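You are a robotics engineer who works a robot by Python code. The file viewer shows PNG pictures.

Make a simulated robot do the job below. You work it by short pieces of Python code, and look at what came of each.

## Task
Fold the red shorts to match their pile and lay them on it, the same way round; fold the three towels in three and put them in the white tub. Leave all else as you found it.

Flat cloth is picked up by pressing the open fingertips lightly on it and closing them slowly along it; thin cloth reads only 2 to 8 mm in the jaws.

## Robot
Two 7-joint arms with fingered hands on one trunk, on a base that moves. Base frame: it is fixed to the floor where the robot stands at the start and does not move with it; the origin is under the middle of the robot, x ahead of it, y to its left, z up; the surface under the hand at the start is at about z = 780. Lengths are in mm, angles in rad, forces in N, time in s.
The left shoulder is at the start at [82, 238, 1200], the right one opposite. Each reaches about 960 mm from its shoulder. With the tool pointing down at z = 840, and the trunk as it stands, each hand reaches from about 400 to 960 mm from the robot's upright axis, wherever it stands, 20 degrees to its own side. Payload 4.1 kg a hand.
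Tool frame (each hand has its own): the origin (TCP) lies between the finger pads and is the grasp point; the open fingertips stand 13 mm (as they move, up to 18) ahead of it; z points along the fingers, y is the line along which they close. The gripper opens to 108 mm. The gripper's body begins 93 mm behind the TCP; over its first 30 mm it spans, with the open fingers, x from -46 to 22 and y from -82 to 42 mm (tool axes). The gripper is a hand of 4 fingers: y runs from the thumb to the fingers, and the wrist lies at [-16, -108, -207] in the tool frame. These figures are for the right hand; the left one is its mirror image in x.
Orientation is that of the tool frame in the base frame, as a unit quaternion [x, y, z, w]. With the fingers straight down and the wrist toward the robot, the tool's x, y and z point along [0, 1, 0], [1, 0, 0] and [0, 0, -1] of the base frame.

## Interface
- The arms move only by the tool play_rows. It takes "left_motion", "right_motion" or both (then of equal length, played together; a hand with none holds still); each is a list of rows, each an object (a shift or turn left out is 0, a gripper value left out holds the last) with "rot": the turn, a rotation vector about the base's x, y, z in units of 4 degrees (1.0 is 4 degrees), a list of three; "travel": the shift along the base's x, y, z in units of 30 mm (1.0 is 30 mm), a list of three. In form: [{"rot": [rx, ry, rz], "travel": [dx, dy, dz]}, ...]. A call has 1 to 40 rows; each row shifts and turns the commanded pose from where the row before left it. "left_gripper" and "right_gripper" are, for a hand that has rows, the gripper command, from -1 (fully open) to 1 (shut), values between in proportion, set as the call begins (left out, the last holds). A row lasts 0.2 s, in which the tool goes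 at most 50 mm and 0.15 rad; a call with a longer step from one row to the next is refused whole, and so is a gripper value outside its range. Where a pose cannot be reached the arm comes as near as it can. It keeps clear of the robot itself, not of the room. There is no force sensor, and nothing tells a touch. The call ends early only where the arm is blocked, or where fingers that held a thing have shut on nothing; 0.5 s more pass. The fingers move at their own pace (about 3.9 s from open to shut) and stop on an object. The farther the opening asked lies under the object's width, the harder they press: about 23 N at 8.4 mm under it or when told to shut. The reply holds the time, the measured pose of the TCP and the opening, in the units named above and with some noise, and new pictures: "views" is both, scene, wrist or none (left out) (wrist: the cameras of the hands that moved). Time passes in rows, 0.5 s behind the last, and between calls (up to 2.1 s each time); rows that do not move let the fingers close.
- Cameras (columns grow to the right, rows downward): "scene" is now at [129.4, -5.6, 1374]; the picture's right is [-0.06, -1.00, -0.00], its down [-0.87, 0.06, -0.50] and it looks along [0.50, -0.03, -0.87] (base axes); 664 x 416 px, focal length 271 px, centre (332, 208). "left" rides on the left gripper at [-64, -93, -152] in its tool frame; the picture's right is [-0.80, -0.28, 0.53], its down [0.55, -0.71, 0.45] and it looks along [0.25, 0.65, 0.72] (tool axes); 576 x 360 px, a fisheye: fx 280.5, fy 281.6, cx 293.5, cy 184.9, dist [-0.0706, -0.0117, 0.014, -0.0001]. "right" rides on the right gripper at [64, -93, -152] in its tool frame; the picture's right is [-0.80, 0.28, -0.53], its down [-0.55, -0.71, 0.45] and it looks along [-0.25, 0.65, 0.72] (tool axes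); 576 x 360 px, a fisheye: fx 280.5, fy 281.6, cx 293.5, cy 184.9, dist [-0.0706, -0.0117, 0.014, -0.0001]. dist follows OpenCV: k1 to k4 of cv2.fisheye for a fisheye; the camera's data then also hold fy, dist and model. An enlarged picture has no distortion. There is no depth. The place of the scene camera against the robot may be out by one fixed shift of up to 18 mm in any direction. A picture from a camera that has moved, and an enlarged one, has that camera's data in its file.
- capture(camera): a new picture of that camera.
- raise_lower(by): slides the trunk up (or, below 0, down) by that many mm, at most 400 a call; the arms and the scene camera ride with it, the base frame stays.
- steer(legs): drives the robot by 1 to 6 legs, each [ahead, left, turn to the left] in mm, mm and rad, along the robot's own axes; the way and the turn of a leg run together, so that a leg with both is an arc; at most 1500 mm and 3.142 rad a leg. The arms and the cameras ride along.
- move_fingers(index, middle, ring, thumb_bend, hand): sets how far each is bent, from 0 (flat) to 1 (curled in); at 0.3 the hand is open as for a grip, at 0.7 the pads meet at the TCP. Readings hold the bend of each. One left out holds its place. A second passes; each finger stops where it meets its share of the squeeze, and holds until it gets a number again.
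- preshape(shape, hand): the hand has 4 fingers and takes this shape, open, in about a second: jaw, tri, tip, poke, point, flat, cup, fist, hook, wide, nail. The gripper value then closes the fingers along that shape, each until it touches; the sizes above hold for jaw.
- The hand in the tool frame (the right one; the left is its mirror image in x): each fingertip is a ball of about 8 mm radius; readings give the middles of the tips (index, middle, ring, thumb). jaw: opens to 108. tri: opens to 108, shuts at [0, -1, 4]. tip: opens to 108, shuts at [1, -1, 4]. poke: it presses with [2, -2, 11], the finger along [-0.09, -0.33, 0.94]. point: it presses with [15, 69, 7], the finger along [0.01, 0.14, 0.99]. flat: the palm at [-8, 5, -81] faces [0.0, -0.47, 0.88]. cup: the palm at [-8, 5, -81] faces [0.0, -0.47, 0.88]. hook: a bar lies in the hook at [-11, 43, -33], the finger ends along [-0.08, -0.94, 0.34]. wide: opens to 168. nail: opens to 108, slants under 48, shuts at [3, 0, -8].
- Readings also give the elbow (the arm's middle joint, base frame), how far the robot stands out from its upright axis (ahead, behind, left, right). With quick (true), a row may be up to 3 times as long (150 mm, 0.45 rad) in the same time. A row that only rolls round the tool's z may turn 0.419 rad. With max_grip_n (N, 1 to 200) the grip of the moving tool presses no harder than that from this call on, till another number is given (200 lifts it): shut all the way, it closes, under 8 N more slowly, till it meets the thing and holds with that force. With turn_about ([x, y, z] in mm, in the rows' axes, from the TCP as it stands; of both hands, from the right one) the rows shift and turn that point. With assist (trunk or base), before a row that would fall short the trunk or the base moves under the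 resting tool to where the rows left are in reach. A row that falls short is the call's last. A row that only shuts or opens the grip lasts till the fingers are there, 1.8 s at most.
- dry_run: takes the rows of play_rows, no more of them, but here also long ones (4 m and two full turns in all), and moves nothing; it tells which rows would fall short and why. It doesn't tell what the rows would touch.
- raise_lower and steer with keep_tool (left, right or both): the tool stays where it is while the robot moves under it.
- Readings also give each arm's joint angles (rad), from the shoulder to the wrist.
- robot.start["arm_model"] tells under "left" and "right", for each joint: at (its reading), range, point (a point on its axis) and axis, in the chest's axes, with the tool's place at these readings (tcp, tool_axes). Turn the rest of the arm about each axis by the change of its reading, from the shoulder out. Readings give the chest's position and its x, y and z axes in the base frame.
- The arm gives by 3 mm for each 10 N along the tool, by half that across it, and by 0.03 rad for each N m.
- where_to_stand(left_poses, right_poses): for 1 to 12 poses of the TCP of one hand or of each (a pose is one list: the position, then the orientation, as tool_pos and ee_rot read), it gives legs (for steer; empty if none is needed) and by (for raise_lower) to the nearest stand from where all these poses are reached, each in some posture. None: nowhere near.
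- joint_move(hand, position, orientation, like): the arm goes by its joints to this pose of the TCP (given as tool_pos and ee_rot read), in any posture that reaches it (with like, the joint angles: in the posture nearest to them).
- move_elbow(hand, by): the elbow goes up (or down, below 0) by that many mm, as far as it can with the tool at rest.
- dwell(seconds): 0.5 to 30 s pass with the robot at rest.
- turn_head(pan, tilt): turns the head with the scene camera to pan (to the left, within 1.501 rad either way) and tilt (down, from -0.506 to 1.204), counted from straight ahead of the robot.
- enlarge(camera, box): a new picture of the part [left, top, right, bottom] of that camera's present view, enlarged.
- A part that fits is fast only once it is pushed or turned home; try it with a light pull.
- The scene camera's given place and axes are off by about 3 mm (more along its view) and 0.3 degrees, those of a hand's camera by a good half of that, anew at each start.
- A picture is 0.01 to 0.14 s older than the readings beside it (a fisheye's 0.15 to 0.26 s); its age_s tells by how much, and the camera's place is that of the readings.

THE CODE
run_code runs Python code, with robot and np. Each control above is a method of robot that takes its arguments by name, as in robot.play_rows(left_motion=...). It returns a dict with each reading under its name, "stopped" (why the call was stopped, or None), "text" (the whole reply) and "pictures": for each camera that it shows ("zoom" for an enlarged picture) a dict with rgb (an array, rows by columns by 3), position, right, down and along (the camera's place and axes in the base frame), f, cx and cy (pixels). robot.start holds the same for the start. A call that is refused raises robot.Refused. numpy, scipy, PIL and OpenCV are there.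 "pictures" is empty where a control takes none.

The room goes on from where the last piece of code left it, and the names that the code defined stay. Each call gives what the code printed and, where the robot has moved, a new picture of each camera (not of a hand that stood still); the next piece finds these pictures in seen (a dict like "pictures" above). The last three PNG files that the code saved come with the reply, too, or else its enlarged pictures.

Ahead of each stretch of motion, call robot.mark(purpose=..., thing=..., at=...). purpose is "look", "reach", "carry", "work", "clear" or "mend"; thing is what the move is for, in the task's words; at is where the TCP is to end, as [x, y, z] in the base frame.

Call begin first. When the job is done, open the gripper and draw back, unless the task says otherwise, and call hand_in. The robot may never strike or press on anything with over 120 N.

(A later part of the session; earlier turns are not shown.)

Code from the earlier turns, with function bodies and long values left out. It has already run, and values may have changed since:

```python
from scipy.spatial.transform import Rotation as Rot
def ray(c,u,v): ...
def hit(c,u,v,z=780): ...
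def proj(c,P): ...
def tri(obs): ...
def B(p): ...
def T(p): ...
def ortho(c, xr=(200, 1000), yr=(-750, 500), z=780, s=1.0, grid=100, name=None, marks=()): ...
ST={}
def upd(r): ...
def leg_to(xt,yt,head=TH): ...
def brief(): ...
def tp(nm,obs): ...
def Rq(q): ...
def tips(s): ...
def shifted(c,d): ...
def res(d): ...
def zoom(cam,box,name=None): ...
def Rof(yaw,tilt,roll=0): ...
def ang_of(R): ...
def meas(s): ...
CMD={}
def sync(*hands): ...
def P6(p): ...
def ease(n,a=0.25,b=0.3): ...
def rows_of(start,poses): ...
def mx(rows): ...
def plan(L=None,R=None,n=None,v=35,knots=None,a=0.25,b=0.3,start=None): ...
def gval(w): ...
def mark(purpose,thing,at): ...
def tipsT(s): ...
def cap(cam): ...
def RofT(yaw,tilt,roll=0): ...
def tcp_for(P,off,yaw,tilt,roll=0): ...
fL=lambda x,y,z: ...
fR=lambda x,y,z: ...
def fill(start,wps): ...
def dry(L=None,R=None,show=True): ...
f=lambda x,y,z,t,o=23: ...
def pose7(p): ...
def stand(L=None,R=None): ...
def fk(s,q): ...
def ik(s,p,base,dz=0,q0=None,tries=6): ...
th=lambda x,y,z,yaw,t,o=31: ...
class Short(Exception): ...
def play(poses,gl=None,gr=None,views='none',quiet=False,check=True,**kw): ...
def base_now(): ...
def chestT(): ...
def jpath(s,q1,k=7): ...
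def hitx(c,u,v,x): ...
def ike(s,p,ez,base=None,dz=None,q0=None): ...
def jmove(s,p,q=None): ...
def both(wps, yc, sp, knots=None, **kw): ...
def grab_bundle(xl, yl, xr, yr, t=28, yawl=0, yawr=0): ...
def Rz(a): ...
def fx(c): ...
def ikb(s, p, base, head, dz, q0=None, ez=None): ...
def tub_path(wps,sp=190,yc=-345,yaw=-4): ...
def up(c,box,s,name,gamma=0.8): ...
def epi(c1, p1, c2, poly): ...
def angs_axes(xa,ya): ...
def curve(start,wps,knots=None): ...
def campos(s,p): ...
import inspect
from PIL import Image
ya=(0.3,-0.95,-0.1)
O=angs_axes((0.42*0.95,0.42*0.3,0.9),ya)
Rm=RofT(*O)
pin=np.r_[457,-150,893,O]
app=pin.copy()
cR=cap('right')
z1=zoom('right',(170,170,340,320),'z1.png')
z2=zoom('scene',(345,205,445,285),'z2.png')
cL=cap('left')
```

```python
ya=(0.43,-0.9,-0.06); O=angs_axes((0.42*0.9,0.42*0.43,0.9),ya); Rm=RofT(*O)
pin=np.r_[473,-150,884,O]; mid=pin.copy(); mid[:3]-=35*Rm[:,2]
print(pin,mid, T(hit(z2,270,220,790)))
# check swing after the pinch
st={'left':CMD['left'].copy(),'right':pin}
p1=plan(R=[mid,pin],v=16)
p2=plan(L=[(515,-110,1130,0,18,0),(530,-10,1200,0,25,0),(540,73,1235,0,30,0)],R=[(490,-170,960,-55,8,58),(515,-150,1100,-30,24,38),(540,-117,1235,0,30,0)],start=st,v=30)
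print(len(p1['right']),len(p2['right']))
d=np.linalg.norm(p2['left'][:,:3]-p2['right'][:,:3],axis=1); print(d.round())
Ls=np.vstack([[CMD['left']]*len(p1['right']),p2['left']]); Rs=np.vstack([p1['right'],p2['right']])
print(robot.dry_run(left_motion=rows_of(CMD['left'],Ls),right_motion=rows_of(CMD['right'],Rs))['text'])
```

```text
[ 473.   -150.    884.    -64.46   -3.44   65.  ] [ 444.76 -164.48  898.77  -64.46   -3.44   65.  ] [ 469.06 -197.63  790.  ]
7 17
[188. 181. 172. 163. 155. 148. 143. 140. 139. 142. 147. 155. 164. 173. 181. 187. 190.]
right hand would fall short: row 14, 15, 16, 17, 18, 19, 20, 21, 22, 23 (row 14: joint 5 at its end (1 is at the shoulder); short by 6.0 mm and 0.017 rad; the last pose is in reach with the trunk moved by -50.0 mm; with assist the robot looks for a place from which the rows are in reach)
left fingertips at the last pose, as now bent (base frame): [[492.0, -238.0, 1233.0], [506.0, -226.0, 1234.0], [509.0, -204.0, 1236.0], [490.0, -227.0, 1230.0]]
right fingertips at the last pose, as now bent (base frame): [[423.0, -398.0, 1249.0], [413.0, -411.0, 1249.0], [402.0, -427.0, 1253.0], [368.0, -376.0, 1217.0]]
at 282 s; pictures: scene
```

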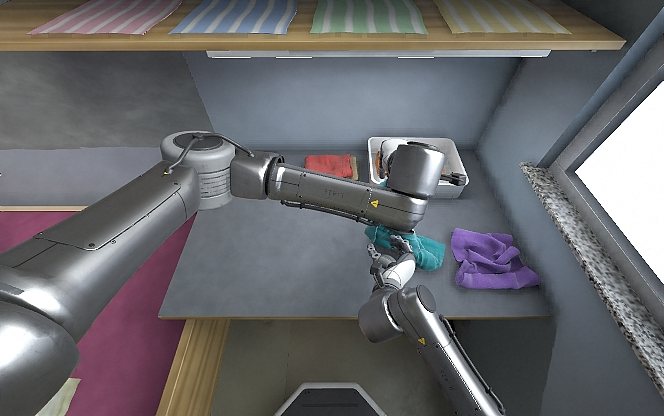

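```python
import itertools,time
def lastaxis(s):
    q=np.array(ST[s+'_joint angles']); x,R,pts=fk(s,q); q2=q.copy(); q2[6]+=0.1; x2,R2,_=fk(s,q2)
    a=Rot.from_matrix(R2@R.T).as_rotvec()/0.1; return R.T@a, (pts[5]-pts[3])/np.linalg.norm(pts[5]-pts[3])
print(lastaxis('right'))
after=[(578,-117,1198,0,30,0),(500,-117,1118,0,22,0),(400,-117,1018,0,6,0),(306,-117,924,0,-12,0),(365,-117,856,0,-37,0),(400,-117,810,0,-46,0)]
def test(mids):
    p=plan(R=mids+[(540,-117,1235,0,30,0)],start=st,v=45)['right']
    Rs=np.vstack([[mid,pin],p,np.array(after,float)])
    if len(Rs)>40: return None,len(p)
    d=robot.dry_run(right_motion=rows_of(CMD['right'],Rs))['text']
    return ('every row is in reach' in d, d.split('\n')[0][:160]),len(p)
t0=time.time()
for o1,o2 in [((-30,30,62),(-5,42,30)),((-20,40,60),(10,50,25)),((-10,45,55),(15,50,20)),((0,50,45),(20,50,10)),((-25,40,65),(0,55,40)),((-20,25,65),(15,35,40)),((0,25,60),(25,30,30))]:
    print(o1,o2,test([(480,-175,940)+o1,(505,-160,1060)+o2]),round(time.time()-t0,1))
```

```text
(array([-0. ,  0.6,  0.8]), array([0.79, 0.61, 0.07]))
(-30, 30, 62) (-5, 42, 30) ((False, 'right hand would fall short: row 18, 19, 20, 21, 22, 23, 24, 25, 26, 27, 28, 29, 30, 31, 32, 33, 34 (row 18: the arm would meet the other arm; short by 18.0 mm '), 26) 0.3
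(-20, 40, 60) (10, 50, 25) ((False, 'right hand would fall short: row 22, 23, 24, 25, 26, 27, 28, 29, 30, 31, 32, 33, 34, 35, 36, 37, 38, 39 (row 22: the arm would meet the other arm; short by 8.0 '), 31) 0.7
(-10, 45, 55) (15, 50, 20) (None, 35) 0.8
(0, 50, 45) (20, 50, 10) (None, 38) 0.9
(-25, 40, 65) (0, 55, 40) ((False, 'right hand would fall short: row 22, 23, 24, 25, 26, 27, 28, 29, 30, 31, 32, 33, 34, 35, 36, 37, 38, 39 (row 22: the arm would meet the other arm; short by 9.0 '), 31) 1.3
(-20, 25, 65) (15, 35, 40) ((False, 'right hand would fall short: row 21, 22, 23, 24, 25, 26, 27, 28, 29, 30, 31, 32, 33, 34, 35, 36, 37 (row 21: the arm would meet the other arm; short by 8.0 mm a'), 29) 1.7
(0, 25, 60) (25, 30, 30) (None, 35) 1.8
at 282 s; pictures: scene
```

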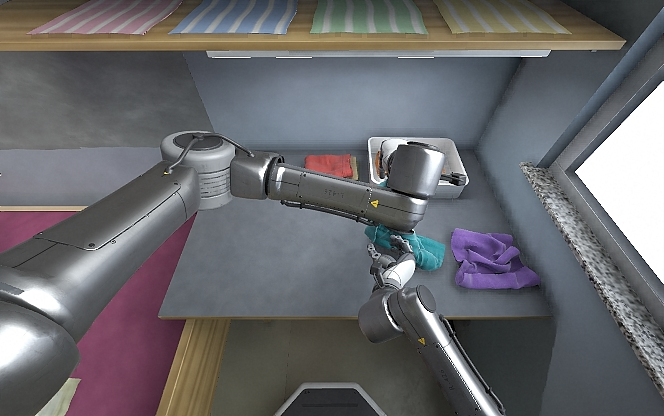

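```python
afterL=[(a[0],73)+a[2:] for a in after]
Lw=[(515,-125,1115,0,18,0),(530,-25,1185,0,25,0),(540,73,1235,0,30,0)]
def test(mids,ret=False):
    P=plan(L=Lw,R=mids+[(540,-117,1235,0,30,0)],start=st,v=45)
    n=len(P['right']); k=1 if n<=32 else 2
    idx=list(range(n-1,-1,-k))[::-1]
    Rs=np.vstack([[mid,pin],P['right'][idx],np.array(after,float)]); Ls=np.vstack([[CMD['left']]*2,P['left'][idx],np.array(afterL,float)])
    d=robot.dry_run(left_motion=rows_of(CMD['left'],Ls),right_motion=rows_of(CMD['right'],Rs))['text']
    if ret: return P
    return ('every row is in reach' in d, d.split('\n')[0][:200]),n
for o1,o2 in [((-45,15,60),(-20,30,30)),((-30,30,62),(-5,42,30)),((-20,40,60),(10,50,25)),((-10,45,55),(15,50,20)),((0,50,45),(20,50,10)),((-25,40,65),(0,55,40)),((-20,25,65),(15,35,40)),((0,25,60),(25,30,30))]:
    print(o1,o2,test([(480,-175,940)+o1,(505,-160,1060)+o2]))
for o in [(-64,-3,65),(-41,27,67),(-30,30,62),(0,30,0),(0,50,0),(30,50,0),(0,50,45)]:
    Rm=RofT(*o); print(o,(Rm@np.array([0,.6,.8])).round(2),Rm[:,0].round(2))
```

```text
(-45, 15, 60) (-20, 30, 30) ((False, 'right hand would fall short: row 10, 11, 12, 13, 14, 15, 16, 17, 18, 19, 20, 21, 22, 23, 24, 25 (row 10: joint 5 at its end (1 is at the shoulder); short by 6.0 mm and 0.035 rad; the last pose is in r'), 17)
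(-30, 30, 62) (-5, 42, 30) ((False, 'right hand would fall short: row 19, 20, 21, 22, 23, 24, 25, 26, 27, 28, 29, 30, 31, 32, 33, 34 (row 19: joint 5 at its end (1 is at the shoulder); short by 19.0 mm and 0.052 rad; the last pose is in '), 26)
(-20, 40, 60) (10, 50, 25) ((False, 'right hand would fall short: row 24, 25, 26, 27, 28, 29, 30, 31, 32, 33, 34, 35, 36, 37, 38, 39 (row 24: joint 5 at its end (1 is at the shoulder); short by 7.0 mm and 0.017 rad; the last pose is in r'), 31)
(-10, 45, 55) (15, 50, 20) ((True, 'every row is in reach'), 35)
(0, 50, 45) (20, 50, 10) ((True, 'every row is in reach'), 38)
(-25, 40, 65) (0, 55, 40) ((True, 'every row is in reach'), 31)
(-20, 25, 65) (15, 35, 40) ((False, 'right hand would fall short: row 24, 25, 26, 27, 28, 29, 30, 31, 32, 33, 34, 35, 36, 37 (row 24: joint 3, 5 at its end (1 is at the shoulder); short by 5.0 mm and 0.035 rad; the last pose is in reach '), 29)
(0, 25, 60) (25, 30, 30) ((True, 'every row is in reach'), 35)
(-64, -3, 65) [ 0.91 -0.2  -0.37] [0.4  0.14 0.91]
(-41, 27, 67) [ 0.99  0.11 -0.01] [-0.06  0.57  0.82]
(-30, 30, 62) [ 0.97  0.26 -0.03] [-0.15  0.63  0.76]
(0, 30, 0) [ 0.92  0.   -0.39] [0. 1. 0.]
(0, 50, 0) [ 1.   -0.   -0.05] [0. 1. 0.]
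(30, 50, 0) [ 0.86  0.5  -0.05] [-0.5   0.87 -0.  ]
(0, 50, 45) [0.82 0.57 0.1 ] [-0.54  0.71  0.45]
at 282 s; pictures: scene
```

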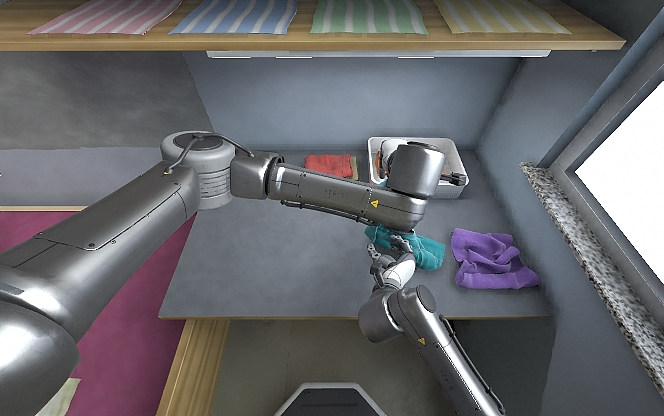

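```python
mark('reach','teal towel',pin)
play(plan(R=[mid,pin],v=16),gr=42)
cR=cap('right'); z1=zoom('right',(190,170,360,320),'z1.png'); z2=zoom('scene',(345,205,445,285),'z2.png')
print(tipsT('right').round())
```

```text
right n 7 t 284.4 cmd [ 473.  -150.   884.   -64.5   -3.4   65. ] err [-0.5  0.2  0.3 -0.  -0.  -0.1] w 40.8 tips [[7.6, 28.4, 4.1], [-8.9, 29.1, 3.5], [-2.0, -29.3, 2.9]]
[[ 491. -173.  888.]
 [ 484. -176.  873.]
 [ 474. -179.  859.]
 [ 461. -122.  883.]]
at 285 s; pictures: scene, right, z1.png, z2.png
```

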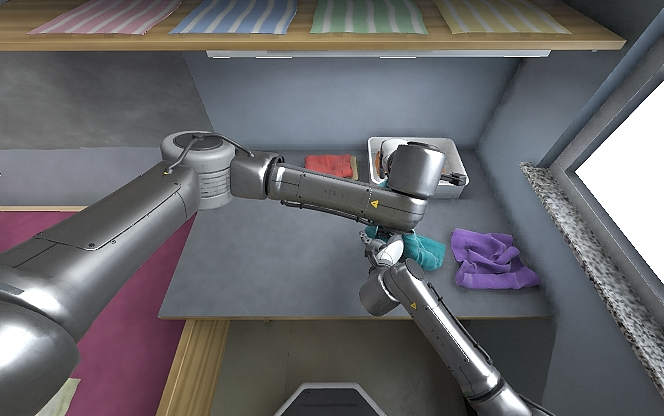

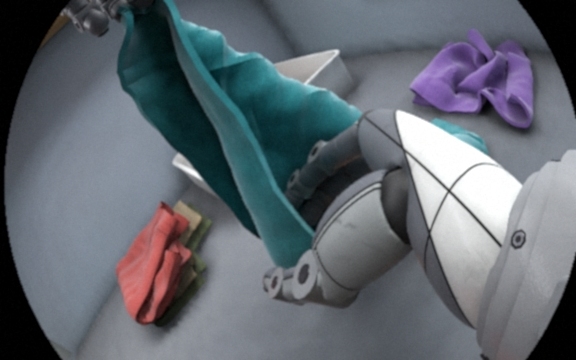

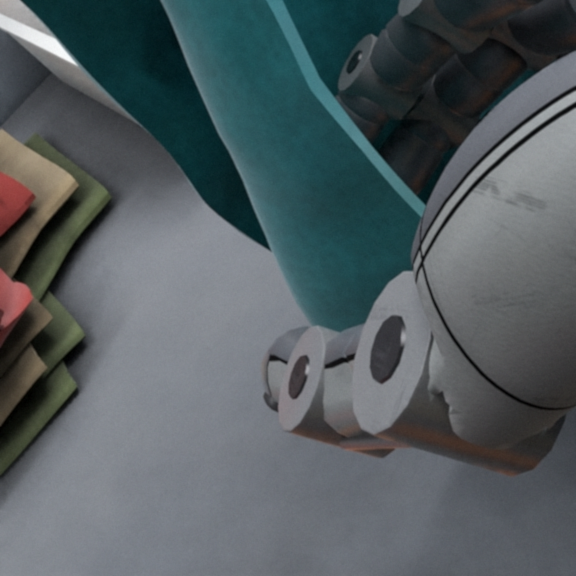

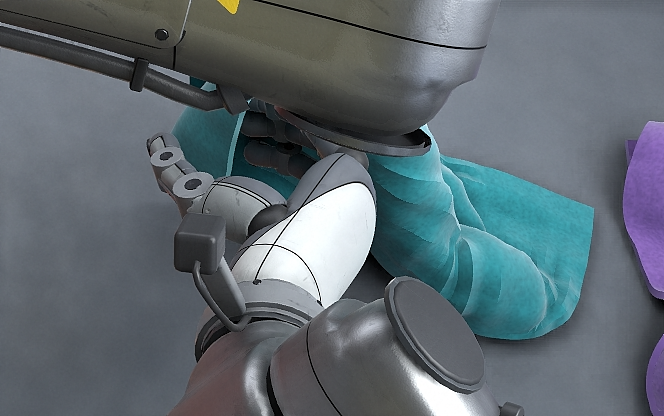

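```python
play({'right':np.array([pin]*7)},gr=0)
print(brief())
z1=zoom('right',(190,170,360,320),'z1.png'); z2=zoom('scene',(345,205,445,285),'z2.png')
```

```text
right n 7 t 288.4 cmd [ 473.  -150.   884.   -64.5   -3.4   65. ] err [-0.3  0.3  0.5 -0.  -0.  -0.1] w 0.0 tips [[9.1, 4.8, 5.0], [-9.7, 6.4, 4.6], [0.8, -11.7, 4.3]]
t 288.4 stopped None base(T) [-108.  -22.] head 0.002 chest z 1354.7
left T [ 505.3 -185.5 1070.1] w 0.0 elbow [ 345.  173. 1246.] q [1.276, 0.188, -1.464, 1.709, 0.356, -1.653, 1.798]
right T [ 472.7 -149.7  884.5] w 0.0 elbow [ -17. -352.  982.] q [-0.014, 0.281, -0.522, 1.93, 2.438, 0.988, -0.77]
None
at 288 s; pictures: scene, right, z1.png, z2.png
```

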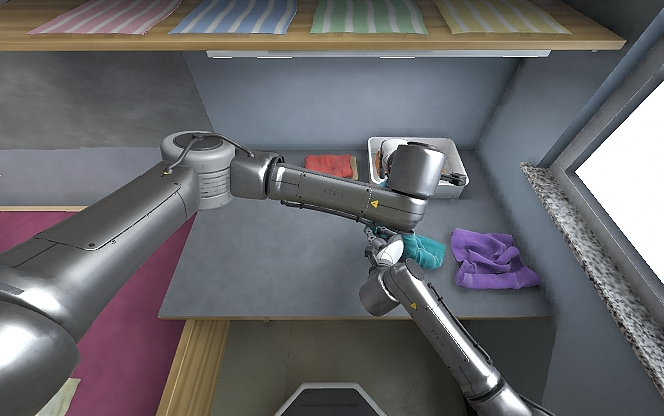

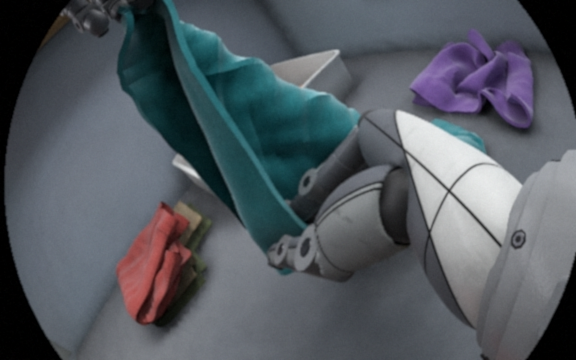

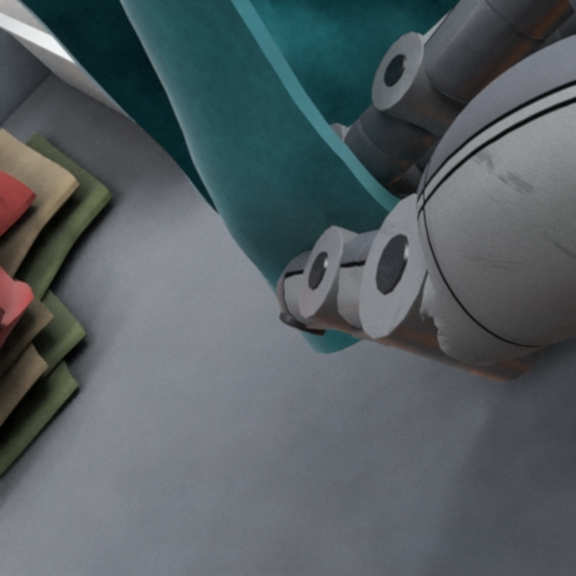

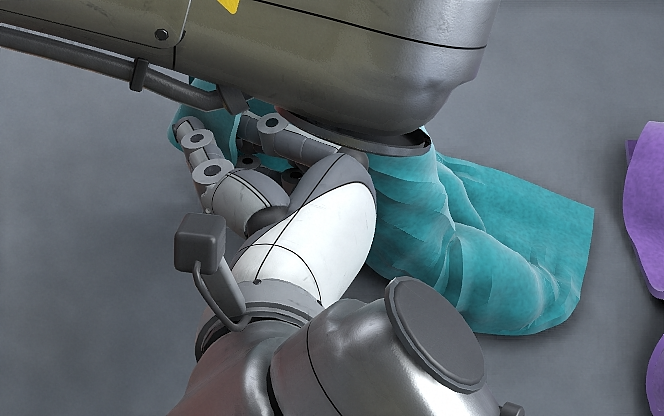

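```python
Lw=[(515,-125,1115,0,18,0),(530,-20,1185,0,25,0),(540,70,1235,0,30,0)]
after=[(578,-117,1198,0,30,0),(500,-117,1118,0,22,0),(400,-117,1018,0,6,0),(306,-117,924,0,-12,0),(365,-117,856,0,-37,0),(400,-117,810,0,-46,0)]
def test(mids,ret=False):
    P=plan(L=Lw,R=mids+[(540,-117,1235,0,30,0)],v=40,a=0.15,b=0.2)
    n=len(P['right'])
    if ret: return P
    if n>34: return None,n
    Rs=np.vstack([P['right'],np.array(after,float)]); Ls=np.vstack([P['left'],np.array(afterL,float)])
    d=robot.dry_run(left_motion=rows_of(CMD['left'],Ls),right_motion=rows_of(CMD['right'],Rs))['text']
    dd=np.linalg.norm(P['left'][:,:3]-P['right'][:,:3],axis=1)
    return ('every row is in reach' in d, d.split('\n')[0][-100:] if 0 else ''),n,dd.min().round(),dd.max().round()
res=[]
for o1 in [(-35,30,63),(-30,38,63),(-25,40,65),(-20,40,55),(-25,25,62),(-15,30,58)]:
    for o2 in [(0,45,35),(0,55,40),(0,55,25),(10,40,30),(10,50,20),(0,60,15)]:
        r=test([(480,-180,945)+o1,(505,-165,1075)+o2]); 
        if r[0] and r[0][0]: print(o1,o2,r); res.append((r[1],o1,o2))
```

```text
(-25, 40, 65) (0, 45, 35) ((True, ''), 33, np.float64(162.0), np.float64(196.0))
(-25, 40, 65) (0, 55, 40) ((True, ''), 33, np.float64(158.0), np.float64(195.0))
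(-25, 40, 65) (0, 55, 25) ((True, ''), 33, np.float64(167.0), np.float64(195.0))
(-25, 40, 65) (10, 40, 30) ((True, ''), 32, np.float64(165.0), np.float64(194.0))
(-25, 40, 65) (10, 50, 20) ((True, ''), 32, np.float64(169.0), np.float64(194.0))
at 288 s; pictures: scene
```

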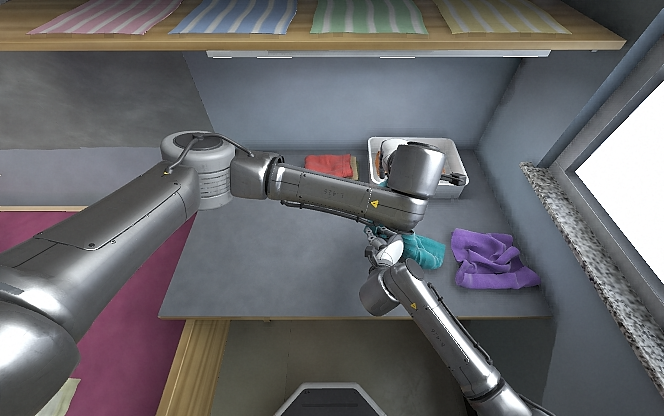

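```python
best=None
for kn in ([0,0.4,0.72,1],[0,0.35,0.68,1]):
  for o1 in [(-25,40,65),(-20,40,65),(-22,44,62)]:
    for o2 in [(0,45,35),(10,40,30),(8,48,28)]:
        P=plan(L=Lw,R=[(482,-178,958)+o1,(508,-160,1085)+o2,(540,-117,1235,0,30,0)],v=36,a=0.15,b=0.2,knots=kn)
        n=len(P['right'])
        Rs=np.vstack([P['right'],np.array(after,float)]); Ls=np.vstack([P['left'],np.array(afterL,float)])
        d=robot.dry_run(left_motion=rows_of(CMD['left'],Ls),right_motion=rows_of(CMD['right'],Rs))['text']
        dd=np.linalg.norm(P['left'][:,:3]-P['right'][:,:3],axis=1)
        ok='every row is in reach' in d
        print(kn,o1,o2,ok,n,dd.min().round(),dd.max().round())
        if ok and best is None: best=P
```

```text
[0, 0.4, 0.72, 1] (-25, 40, 65) (0, 45, 35) False 25 167.0 191.0
[0, 0.4, 0.72, 1] (-25, 40, 65) (10, 40, 30) True 25 167.0 191.0
[0, 0.4, 0.72, 1] (-25, 40, 65) (8, 48, 28) False 25 167.0 191.0
[0, 0.4, 0.72, 1] (-20, 40, 65) (0, 45, 35) True 28 167.0 191.0
[0, 0.4, 0.72, 1] (-20, 40, 65) (10, 40, 30) True 27 167.0 191.0
[0, 0.4, 0.72, 1] (-20, 40, 65) (8, 48, 28) True 27 167.0 191.0
[0, 0.4, 0.72, 1] (-22, 44, 62) (0, 45, 35) True 29 167.0 191.0
[0, 0.4, 0.72, 1] (-22, 44, 62) (10, 40, 30) True 28 167.0 191.0
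[0, 0.4, 0.72, 1] (-22, 44, 62) (8, 48, 28) True 27 167.0 191.0
[0, 0.35, 0.68, 1] (-25, 40, 65) (0, 45, 35) False 30 167.0 191.0
[0, 0.35, 0.68, 1] (-25, 40, 65) (10, 40, 30) False 28 167.0 191.0
[0, 0.35, 0.68, 1] (-25, 40, 65) (8, 48, 28) False 28 167.0 191.0
[0, 0.35, 0.68, 1] (-20, 40, 65) (0, 45, 35) True 32 167.0 191.0
[0, 0.35, 0.68, 1] (-20, 40, 65) (10, 40, 30) True 31 167.0 191.0
[0, 0.35, 0.68, 1] (-20, 40, 65) (8, 48, 28) True 31 167.0 191.0
[0, 0.35, 0.68, 1] (-22, 44, 62) (0, 45, 35) True 32 167.0 191.0
[0, 0.35, 0.68, 1] (-22, 44, 62) (10, 40, 30) True 32 167.0 191.0
[0, 0.35, 0.68, 1] (-22, 44, 62) (8, 48, 28) True 31 167.0 191.0
at 288 s; pictures: scene
```

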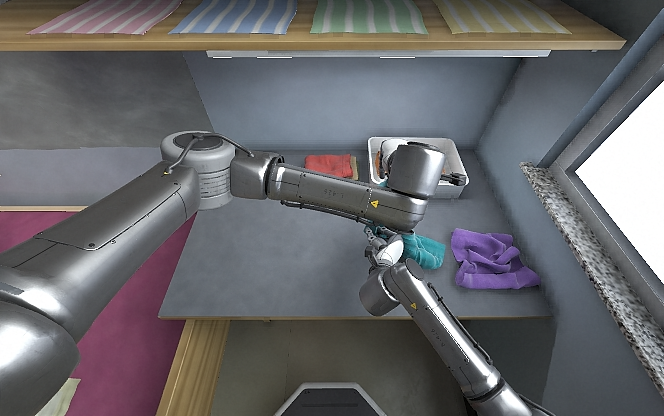

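```python
print(brief())
P=plan(L=Lw,R=[(482,-178,958,-20,40,65),(508,-160,1085,10,40,30),(540,-117,1235,0,30,0)],v=36,a=0.15,b=0.2,knots=[0,0.4,0.72,1])
mark('work','teal towel',(540,-117,1235))
play(P,views='none')
print(brief())
c=cap('scene'); Image.fromarray(c['rgb']).resize((1328,832),Image.LANCZOS).save('s.png')
```

```text
t 288.4 stopped None base(T) [-108.  -22.] head 0.002 chest z 1354.7
left T [ 505.3 -185.5 1070.1] w 0.0 elbow [ 345.  173. 1246.] q [1.276, 0.188, -1.464, 1.709, 0.356, -1.653, 1.798]
right T [ 472.7 -149.7  884.5] w 0.0 elbow [ -17. -352.  982.] q [-0.014, 0.281, -0.522, 1.93, 2.438, 0.988, -0.77]
None
left n 27 t 295.3 cmd [ 540.   70. 1235.   -0.   30.    0.] err [-0.5 -0.1  0.7  0.3 -0.1 -0.1] w 0.0 tips [[-9.4, 1.7, 3.9], [7.4, 6.5, 5.8], [-1.4, -6.5, 3.3]]
right n 27 t 295.3 cmd [ 540. -117. 1235.    0.   30.   -0.] err [-0.5  0.1  0.7  0.3  0.3  0.1] w 0.0 tips [[7.9, 4.0, 5.6], [-9.7, 6.4, 4.6], [1.5, -10.5, 5.0]]
t 295.3 stopped None base(T) [-108.  -22.] head 0.002 chest z 1354.2
left T [ 539.5   69.9 1235.7] w 0.0 elbow [ 303.  422. 1337.] q [1.267, 0.901, -1.328, 2.286, 0.237, -1.602, 1.679]
right T [ 539.5 -116.9 1235.7] w 0.0 elbow [ 240. -297. 1083.] q [0.695, 0.22, -0.529, 2.18, -0.204, -1.714, 0.679]
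None
at 295 s; pictures: scene, right, left, s.png
```

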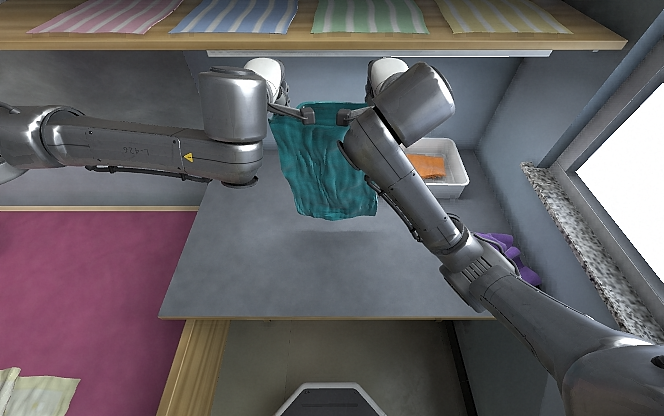

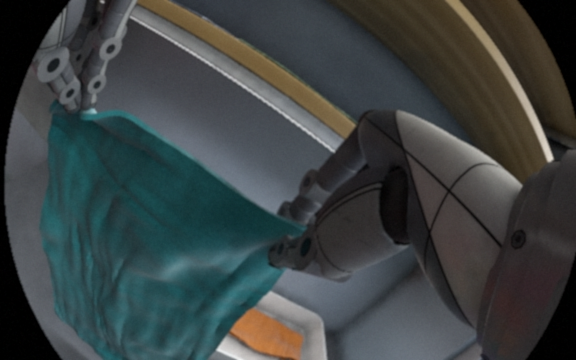

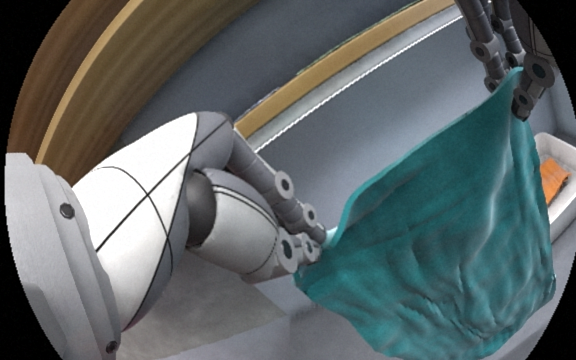

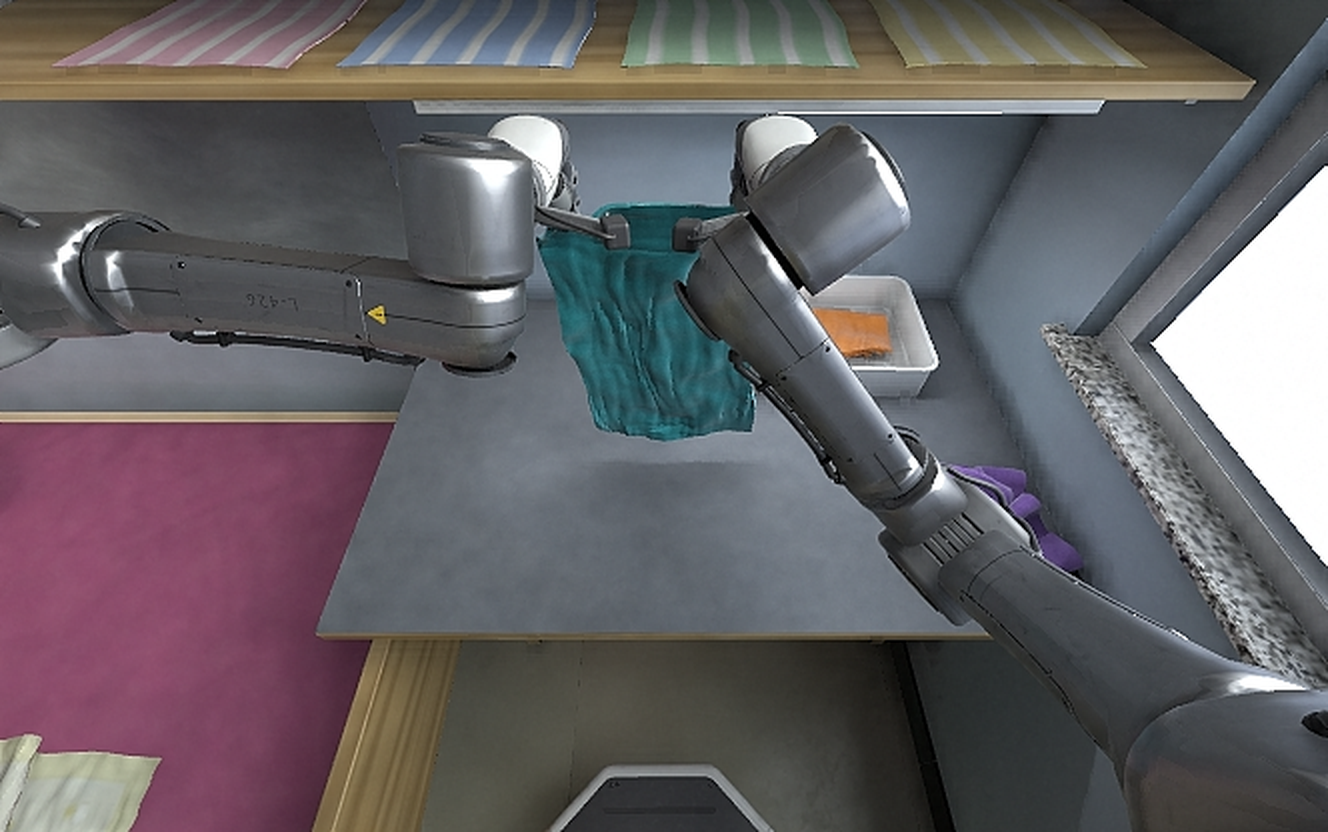

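```python
zs=zoom('scene',(255,90,405,230),'z1.png')
zl=zoom('left',(270,40,576,360),'z2.png')
zr=zoom('right',(20,60,320,360),'z3.png')
print(zs['rgb'].shape,zl['rgb'].shape)
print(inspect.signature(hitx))
for u,v in [(596/2,428/2),(665/2,441/2),(752/2,431/2)]:
    print(hitx(c,u,v,550), hitx(c,u,v,530))
```

```text
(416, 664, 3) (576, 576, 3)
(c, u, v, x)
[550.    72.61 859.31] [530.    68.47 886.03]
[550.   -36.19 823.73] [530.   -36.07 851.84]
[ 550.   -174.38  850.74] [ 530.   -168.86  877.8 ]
at 297 s; pictures: z1.png, z2.png, z3.png
```

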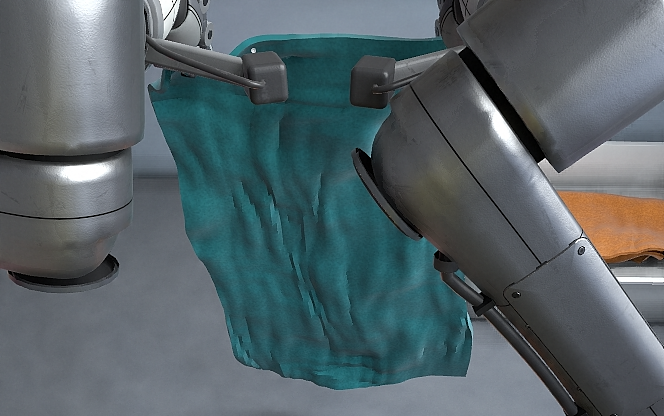

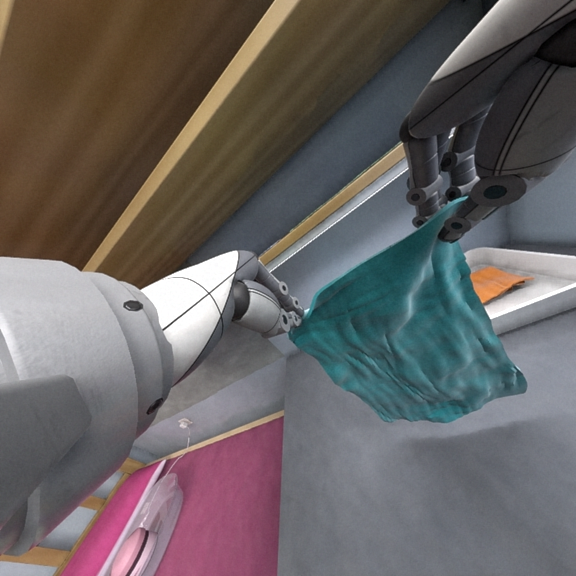

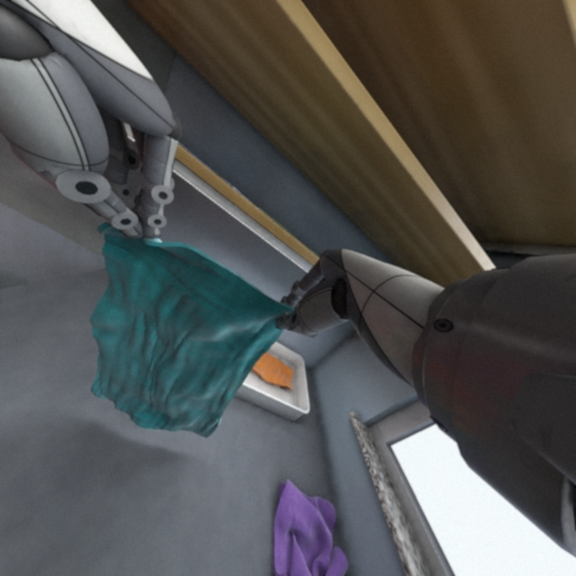

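```python
tp('BR',[(zs,467,377),(zl,524,391),(zr,209,437)])
tp('BL',[(zs,237,361),(zl,385,421),(zr,94,391)])
tp('TLc',[(zs,149,87),(zl,290,335),(zr,103,228)])
for p1 in [(260,37),(300,35),(350,37),(400,39),(435,39)]:
    print(epi(zs,p1,zr,[(140,238),(165,240),(190,247),(220,265),(250,288),(275,302),(290,307)]))
zl2=zoom('left',(440,30,560,150),'z2.png')
zr2=zoom('right',(30,60,150,180),'z3.png')
```

```text
BR [ 545.1 -174.   850.7] [2.  1.1 3. ]
BL [554.8  72.8 866.5] [0.6 1.  1.4]
TLc [ 538.7   96.8 1208.9] [3.1 5.3 2.6]
(0.11486623123173255, array([ 546.,   19., 1242.]), array([194., 250.]))
(0.2133767982341102, array([ 555.,   -8., 1238.]), array([219., 264.]))
(0.36589779642776943, array([ 562.,  -43., 1232.]), array([241., 281.]))
(0.026926742067142784, array([ 557.,  -78., 1234.]), array([262., 295.]))
(0.036086693441986124, array([ 526.,  -98., 1252.]), array([281., 304.]))
at 297 s; pictures: z2.png, z3.png
```

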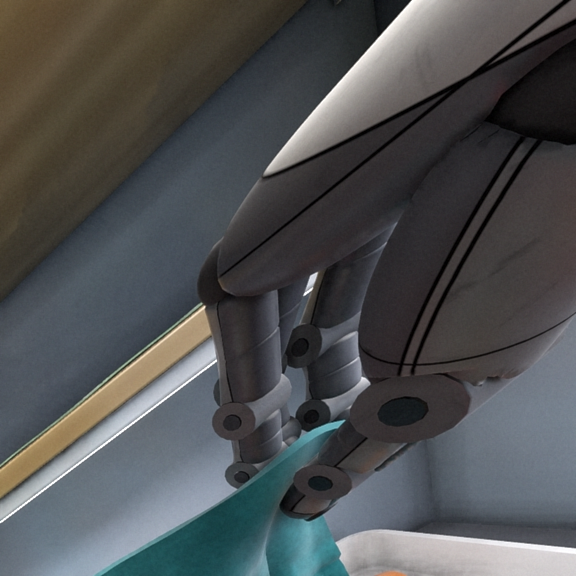

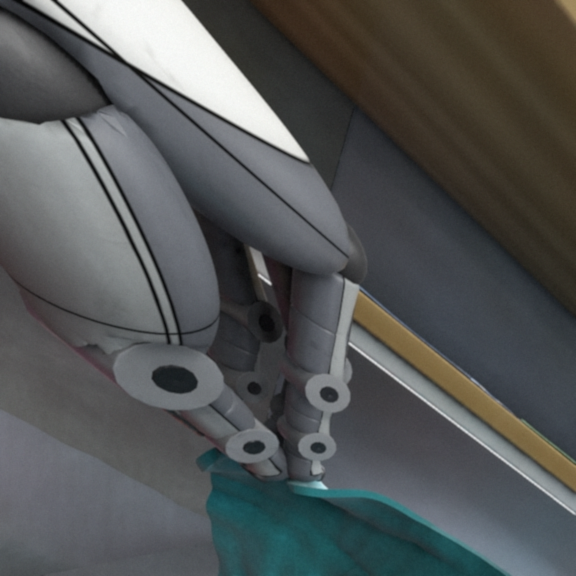

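```python
def both2(wps,yc,**kw):
    # wps: (x,z,tilt,spacing,dxL,dzL)
    L=[(w[0]+w[4],yc+w[3]/2,w[1]+w[5],0,w[2],0) for w in wps]; R=[(w[0],yc-w[3]/2,w[1],0,w[2],0) for w in wps]
    return plan(L=L,R=R,**kw)
mark('work','teal towel',(306,-117,914))
P=both2([(578,1192,30,191,0,-13),(577,1168,30,192,0,-13),(548,1150,28,193,0,-13),(500,1108,22,193,0,-13),(400,1008,6,193,0,-13),(310,918,-12,193,0,-13)],-21,v=26,a=.15,b=.2)
play(P)
print(brief())
c=cap('scene'); zs=zoom('scene',(255,180,405,310),'z1.png')
```

```text
left n 25 t 302.1 cmd [310.   75.5 905.    0.  -12.    0. ] err [-0.2 -0.2  0.7  0.1  0.3 -0.3] w 0.0 tips [[-9.4, 1.7, 3.9], [7.9, 4.1, 4.6], [-1.4, -6.5, 3.3]]
right n 25 t 302.1 cmd [ 310.  -117.5  918.     0.   -12.     0. ] err [-1.   0.2  1.1  0.1  0.1 -0.1] w 0.0 tips [[7.9, 4.0, 5.6], [-9.7, 5.4, 4.2], [-0.3, -11.4, 5.1]]
t 302.1 stopped None base(T) [-108.  -22.] head 0.002 chest z 1354.4
left T [309.8  75.3 905.7] w 0.0 elbow [ 229.  430. 1165.] q [0.789, 0.777, -1.587, 2.314, 0.302, -1.548, 1.803]
right T [ 309.  -117.3  919.1] w 0.0 elbow [  20. -326.  980.] q [0.091, 0.232, -0.784, 2.234, -0.101, -1.829, 0.801]
None
at 302 s; pictures: scene, right, left, z1.png
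```

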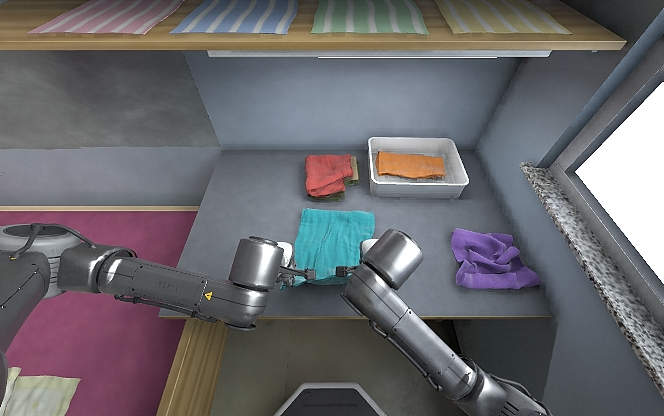

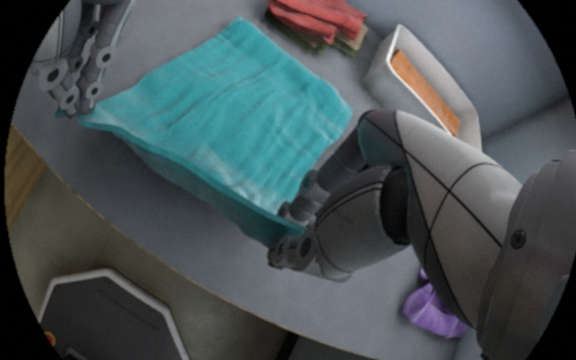

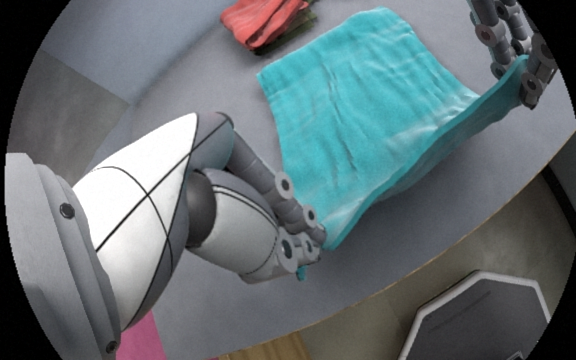

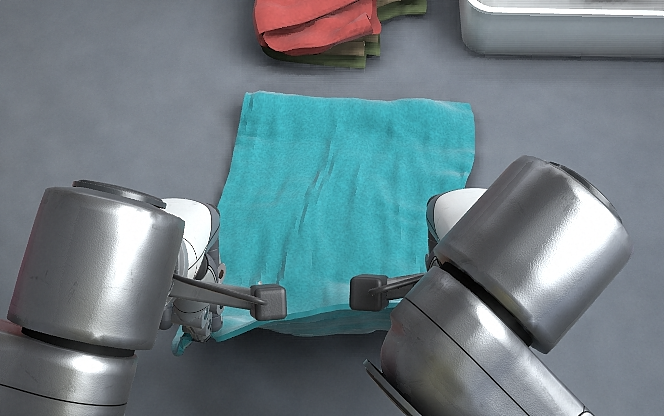

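```python
for u,v in [(245,93),(360,99),(430,100),(472,104),(475,150),(468,185),(232,160),(219,200),(230,340),(300,336),(385,332)]:
    print((u,v),T(hit(zs,u,v,787)).round())
cR=cap('right'); cL=cap('left')
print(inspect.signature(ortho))
o1=ortho(cR,(250,650),(-220,180),787,1.6,50,'o1.png')
o2=ortho(cL,(250,650),(-220,180),787,1.6,50,'o2.png')
```

```text
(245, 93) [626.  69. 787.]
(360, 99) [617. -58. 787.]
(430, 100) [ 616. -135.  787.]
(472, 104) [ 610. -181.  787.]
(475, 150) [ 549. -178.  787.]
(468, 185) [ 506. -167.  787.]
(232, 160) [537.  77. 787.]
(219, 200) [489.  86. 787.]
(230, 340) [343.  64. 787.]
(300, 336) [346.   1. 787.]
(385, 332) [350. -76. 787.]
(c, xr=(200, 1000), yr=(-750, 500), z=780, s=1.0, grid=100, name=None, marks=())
at 302 s; pictures: o1.png, o2.png
```

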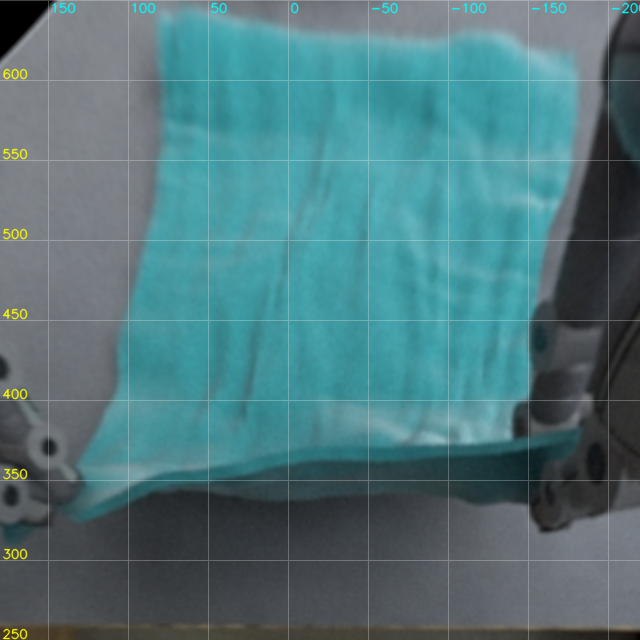

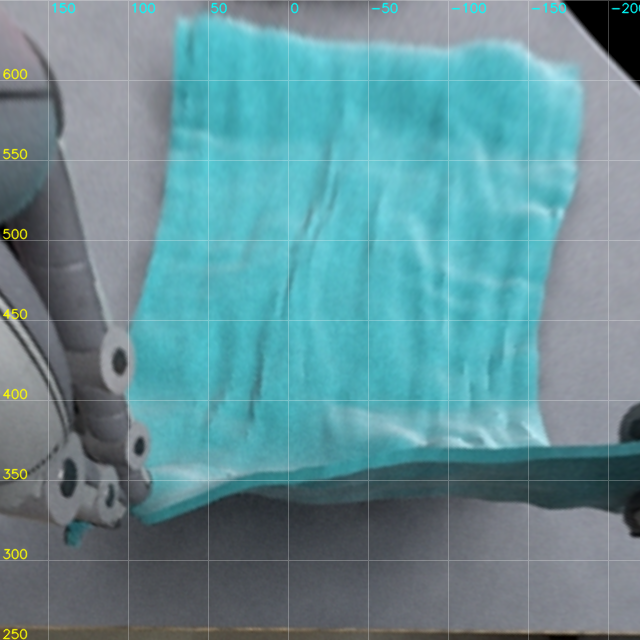

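```python
zr=zoom('right',(200,5,370,175),'z2.png'); zl=zoom('left',(245,0,425,180),'z3.png')
zs2=zoom('scene',(285,195,390,261),'z1.png')
```

```text
at 302 s; pictures: z2.png, z3.png, z1.png
```

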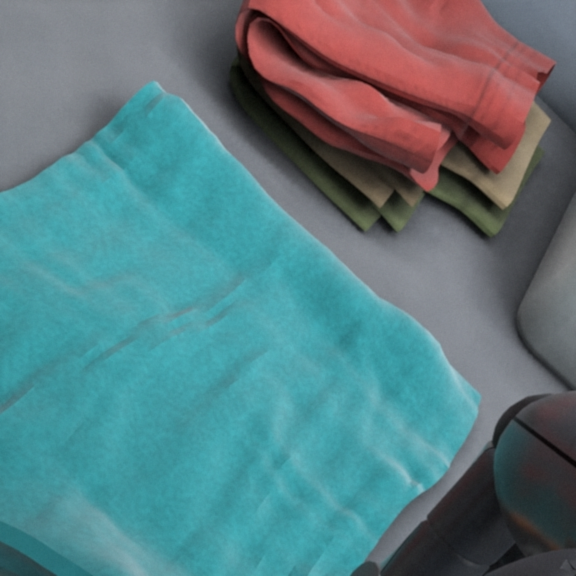

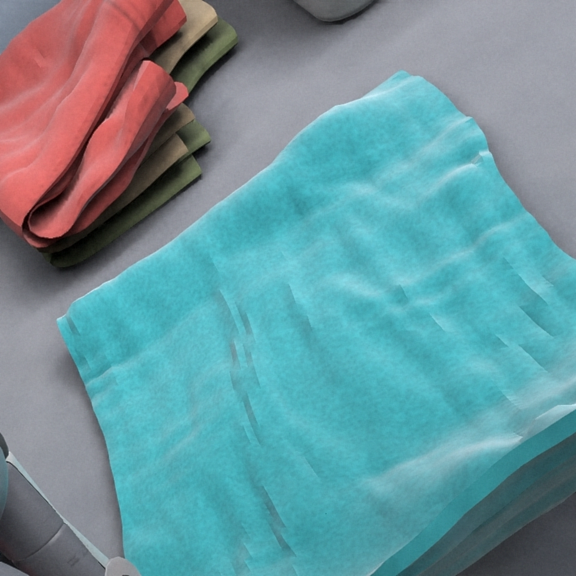

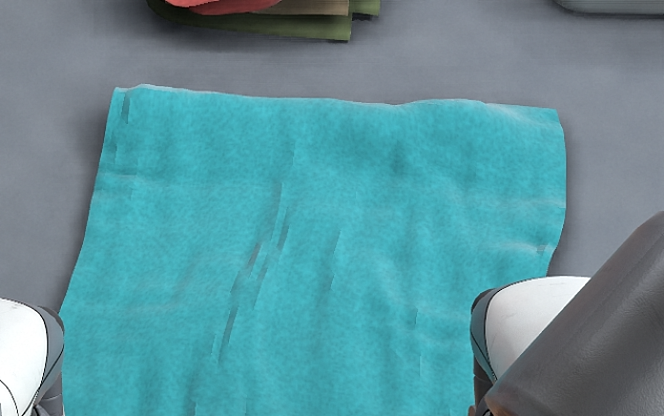

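```python
tp('FL',[(zs2,115,88),(zr,154,81),(zl,57,320)])
tp('FR',[(zs2,556,109),(zr,480,397),(zl,403,71)])
tp('Lnotch',[(zs2,99,172),(zr,92,138),(zl,85,385)])
tp('Rnotch',[(zs2,552,250),(zr,417,495),(zl,492,155)])
tp('crease',[(zs2,283,182),(zr,245,277),(zl,220,290)])
pl=[(57,320),(75,300),(150,255),(220,203),(270,165),(305,130),(335,106),(365,98),(403,71)]
for p1 in [(180,98),(225,150),(280,207),(340,260),(385,298),(430,332),(450,365)]:
    print(epi(zr,p1,zl,pl))
a=zoom('left',(245,55,295,105),'z1.png'); b=zoom('right',(320,85,370,135),'z2.png'); b=zoom('left',(365,0,415,50),'z3.png')
```

```text
FL [601.7  64.3 816.5] [1.2 2.3 2.5]
FR [ 606.1 -177.7  791.3] [1.3 2.6 3.6]
Lnotch [558.1  71.1 800.7] [0.8 2.1 2.6]
Rnotch [ 512.2 -166.6  792.2] [2.4 2.1 3.5]
crease [553.5 -25.9 797. ] [1.5 2.8 3. ]
(1.7731818108853765, array([576.,  44., 837.]), array([ 75., 300.]))
(0.12434560860348022, array([640.,  30., 784.]), array([101., 284.]))
(0.2314261964395388, array([670., -10., 755.]), array([150., 255.]))
(0.030433756181456537, array([750., -61., 690.]), array([196., 221.]))
(0.1315161724592232, array([ 855., -119.,  607.]), array([230., 195.]))
(0.014896114611576852, array([1312., -265.,  252.]), array([252., 178.]))
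(0.11427993125697611, array([ 626., -153.,  781.]), array([344., 104.]))
at 302 s; pictures: z1.png, z2.png, z3.png
```

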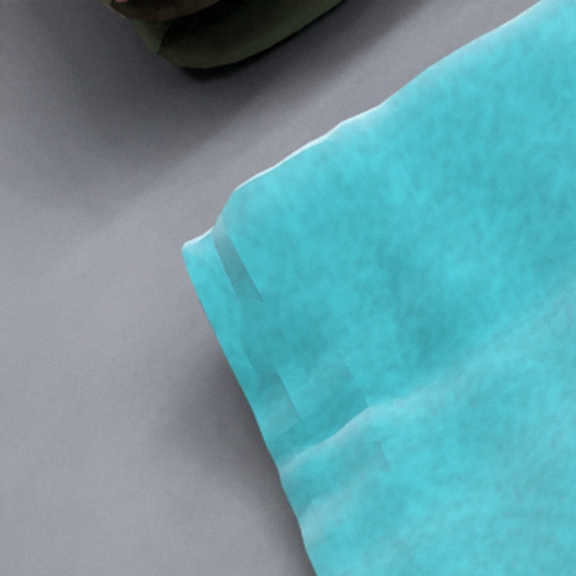

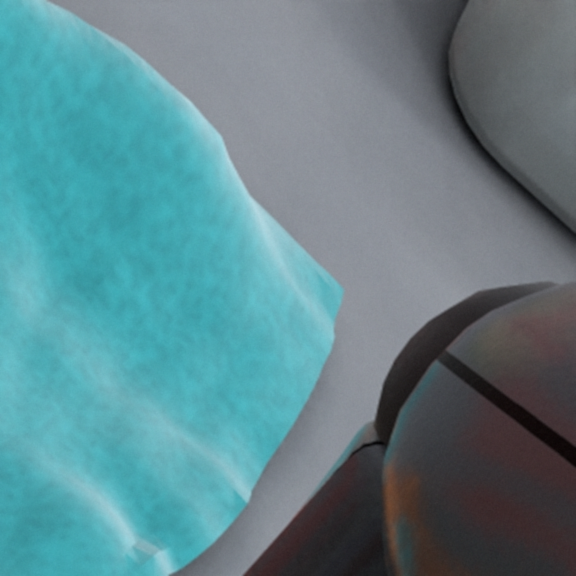

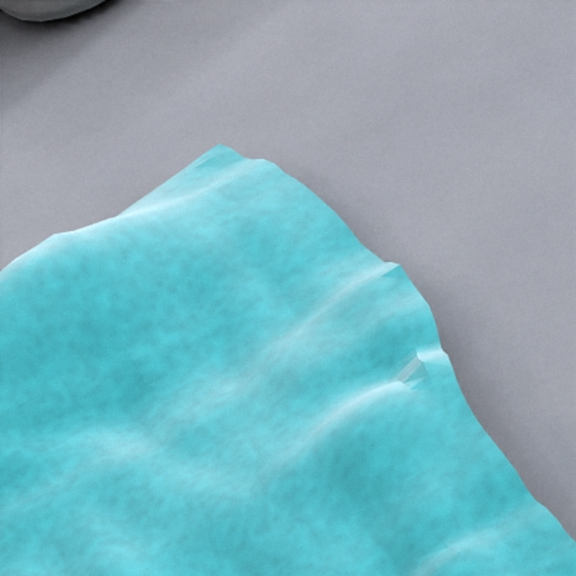

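```python
mark('work','teal towel',(305,-128,985))
P=both2([(303,985,-6,193,0,-3)],-32,v=16,a=.25,b=.3)
play(P)
c=cap('scene'); zs2=zoom('scene',(285,195,390,261),'z1.png')
cR=cap('right'); cL=cap('left')
o1=ortho(cR,(250,650),(-220,180),787,1.6,50,'o1.png')
o2=ortho(cL,(250,650),(-220,180),787,1.6,50,'o2.png')
```

```text
left n 7 t 304.1 cmd [303.   64.5 982.    0.   -6.   -0. ] err [-0.8  0.3  0.4  0.1 -0.1 -0.2] w 0.0 tips [[-9.4, 1.7, 3.9], [7.9, 4.1, 4.6], [-1.4, -6.5, 3.3]]
right n 7 t 304.1 cmd [ 303.  -128.5  985.     0.    -6.     0. ] err [-1.1  0.   1.4  0.  -0.4  0.1] w 0.0 tips [[7.9, 4.0, 5.6], [-9.7, 5.4, 4.2], [-0.3, -11.4, 5.1]]
at 304 s; pictures: scene, right, left, z1.png, o1.png, o2.png
```

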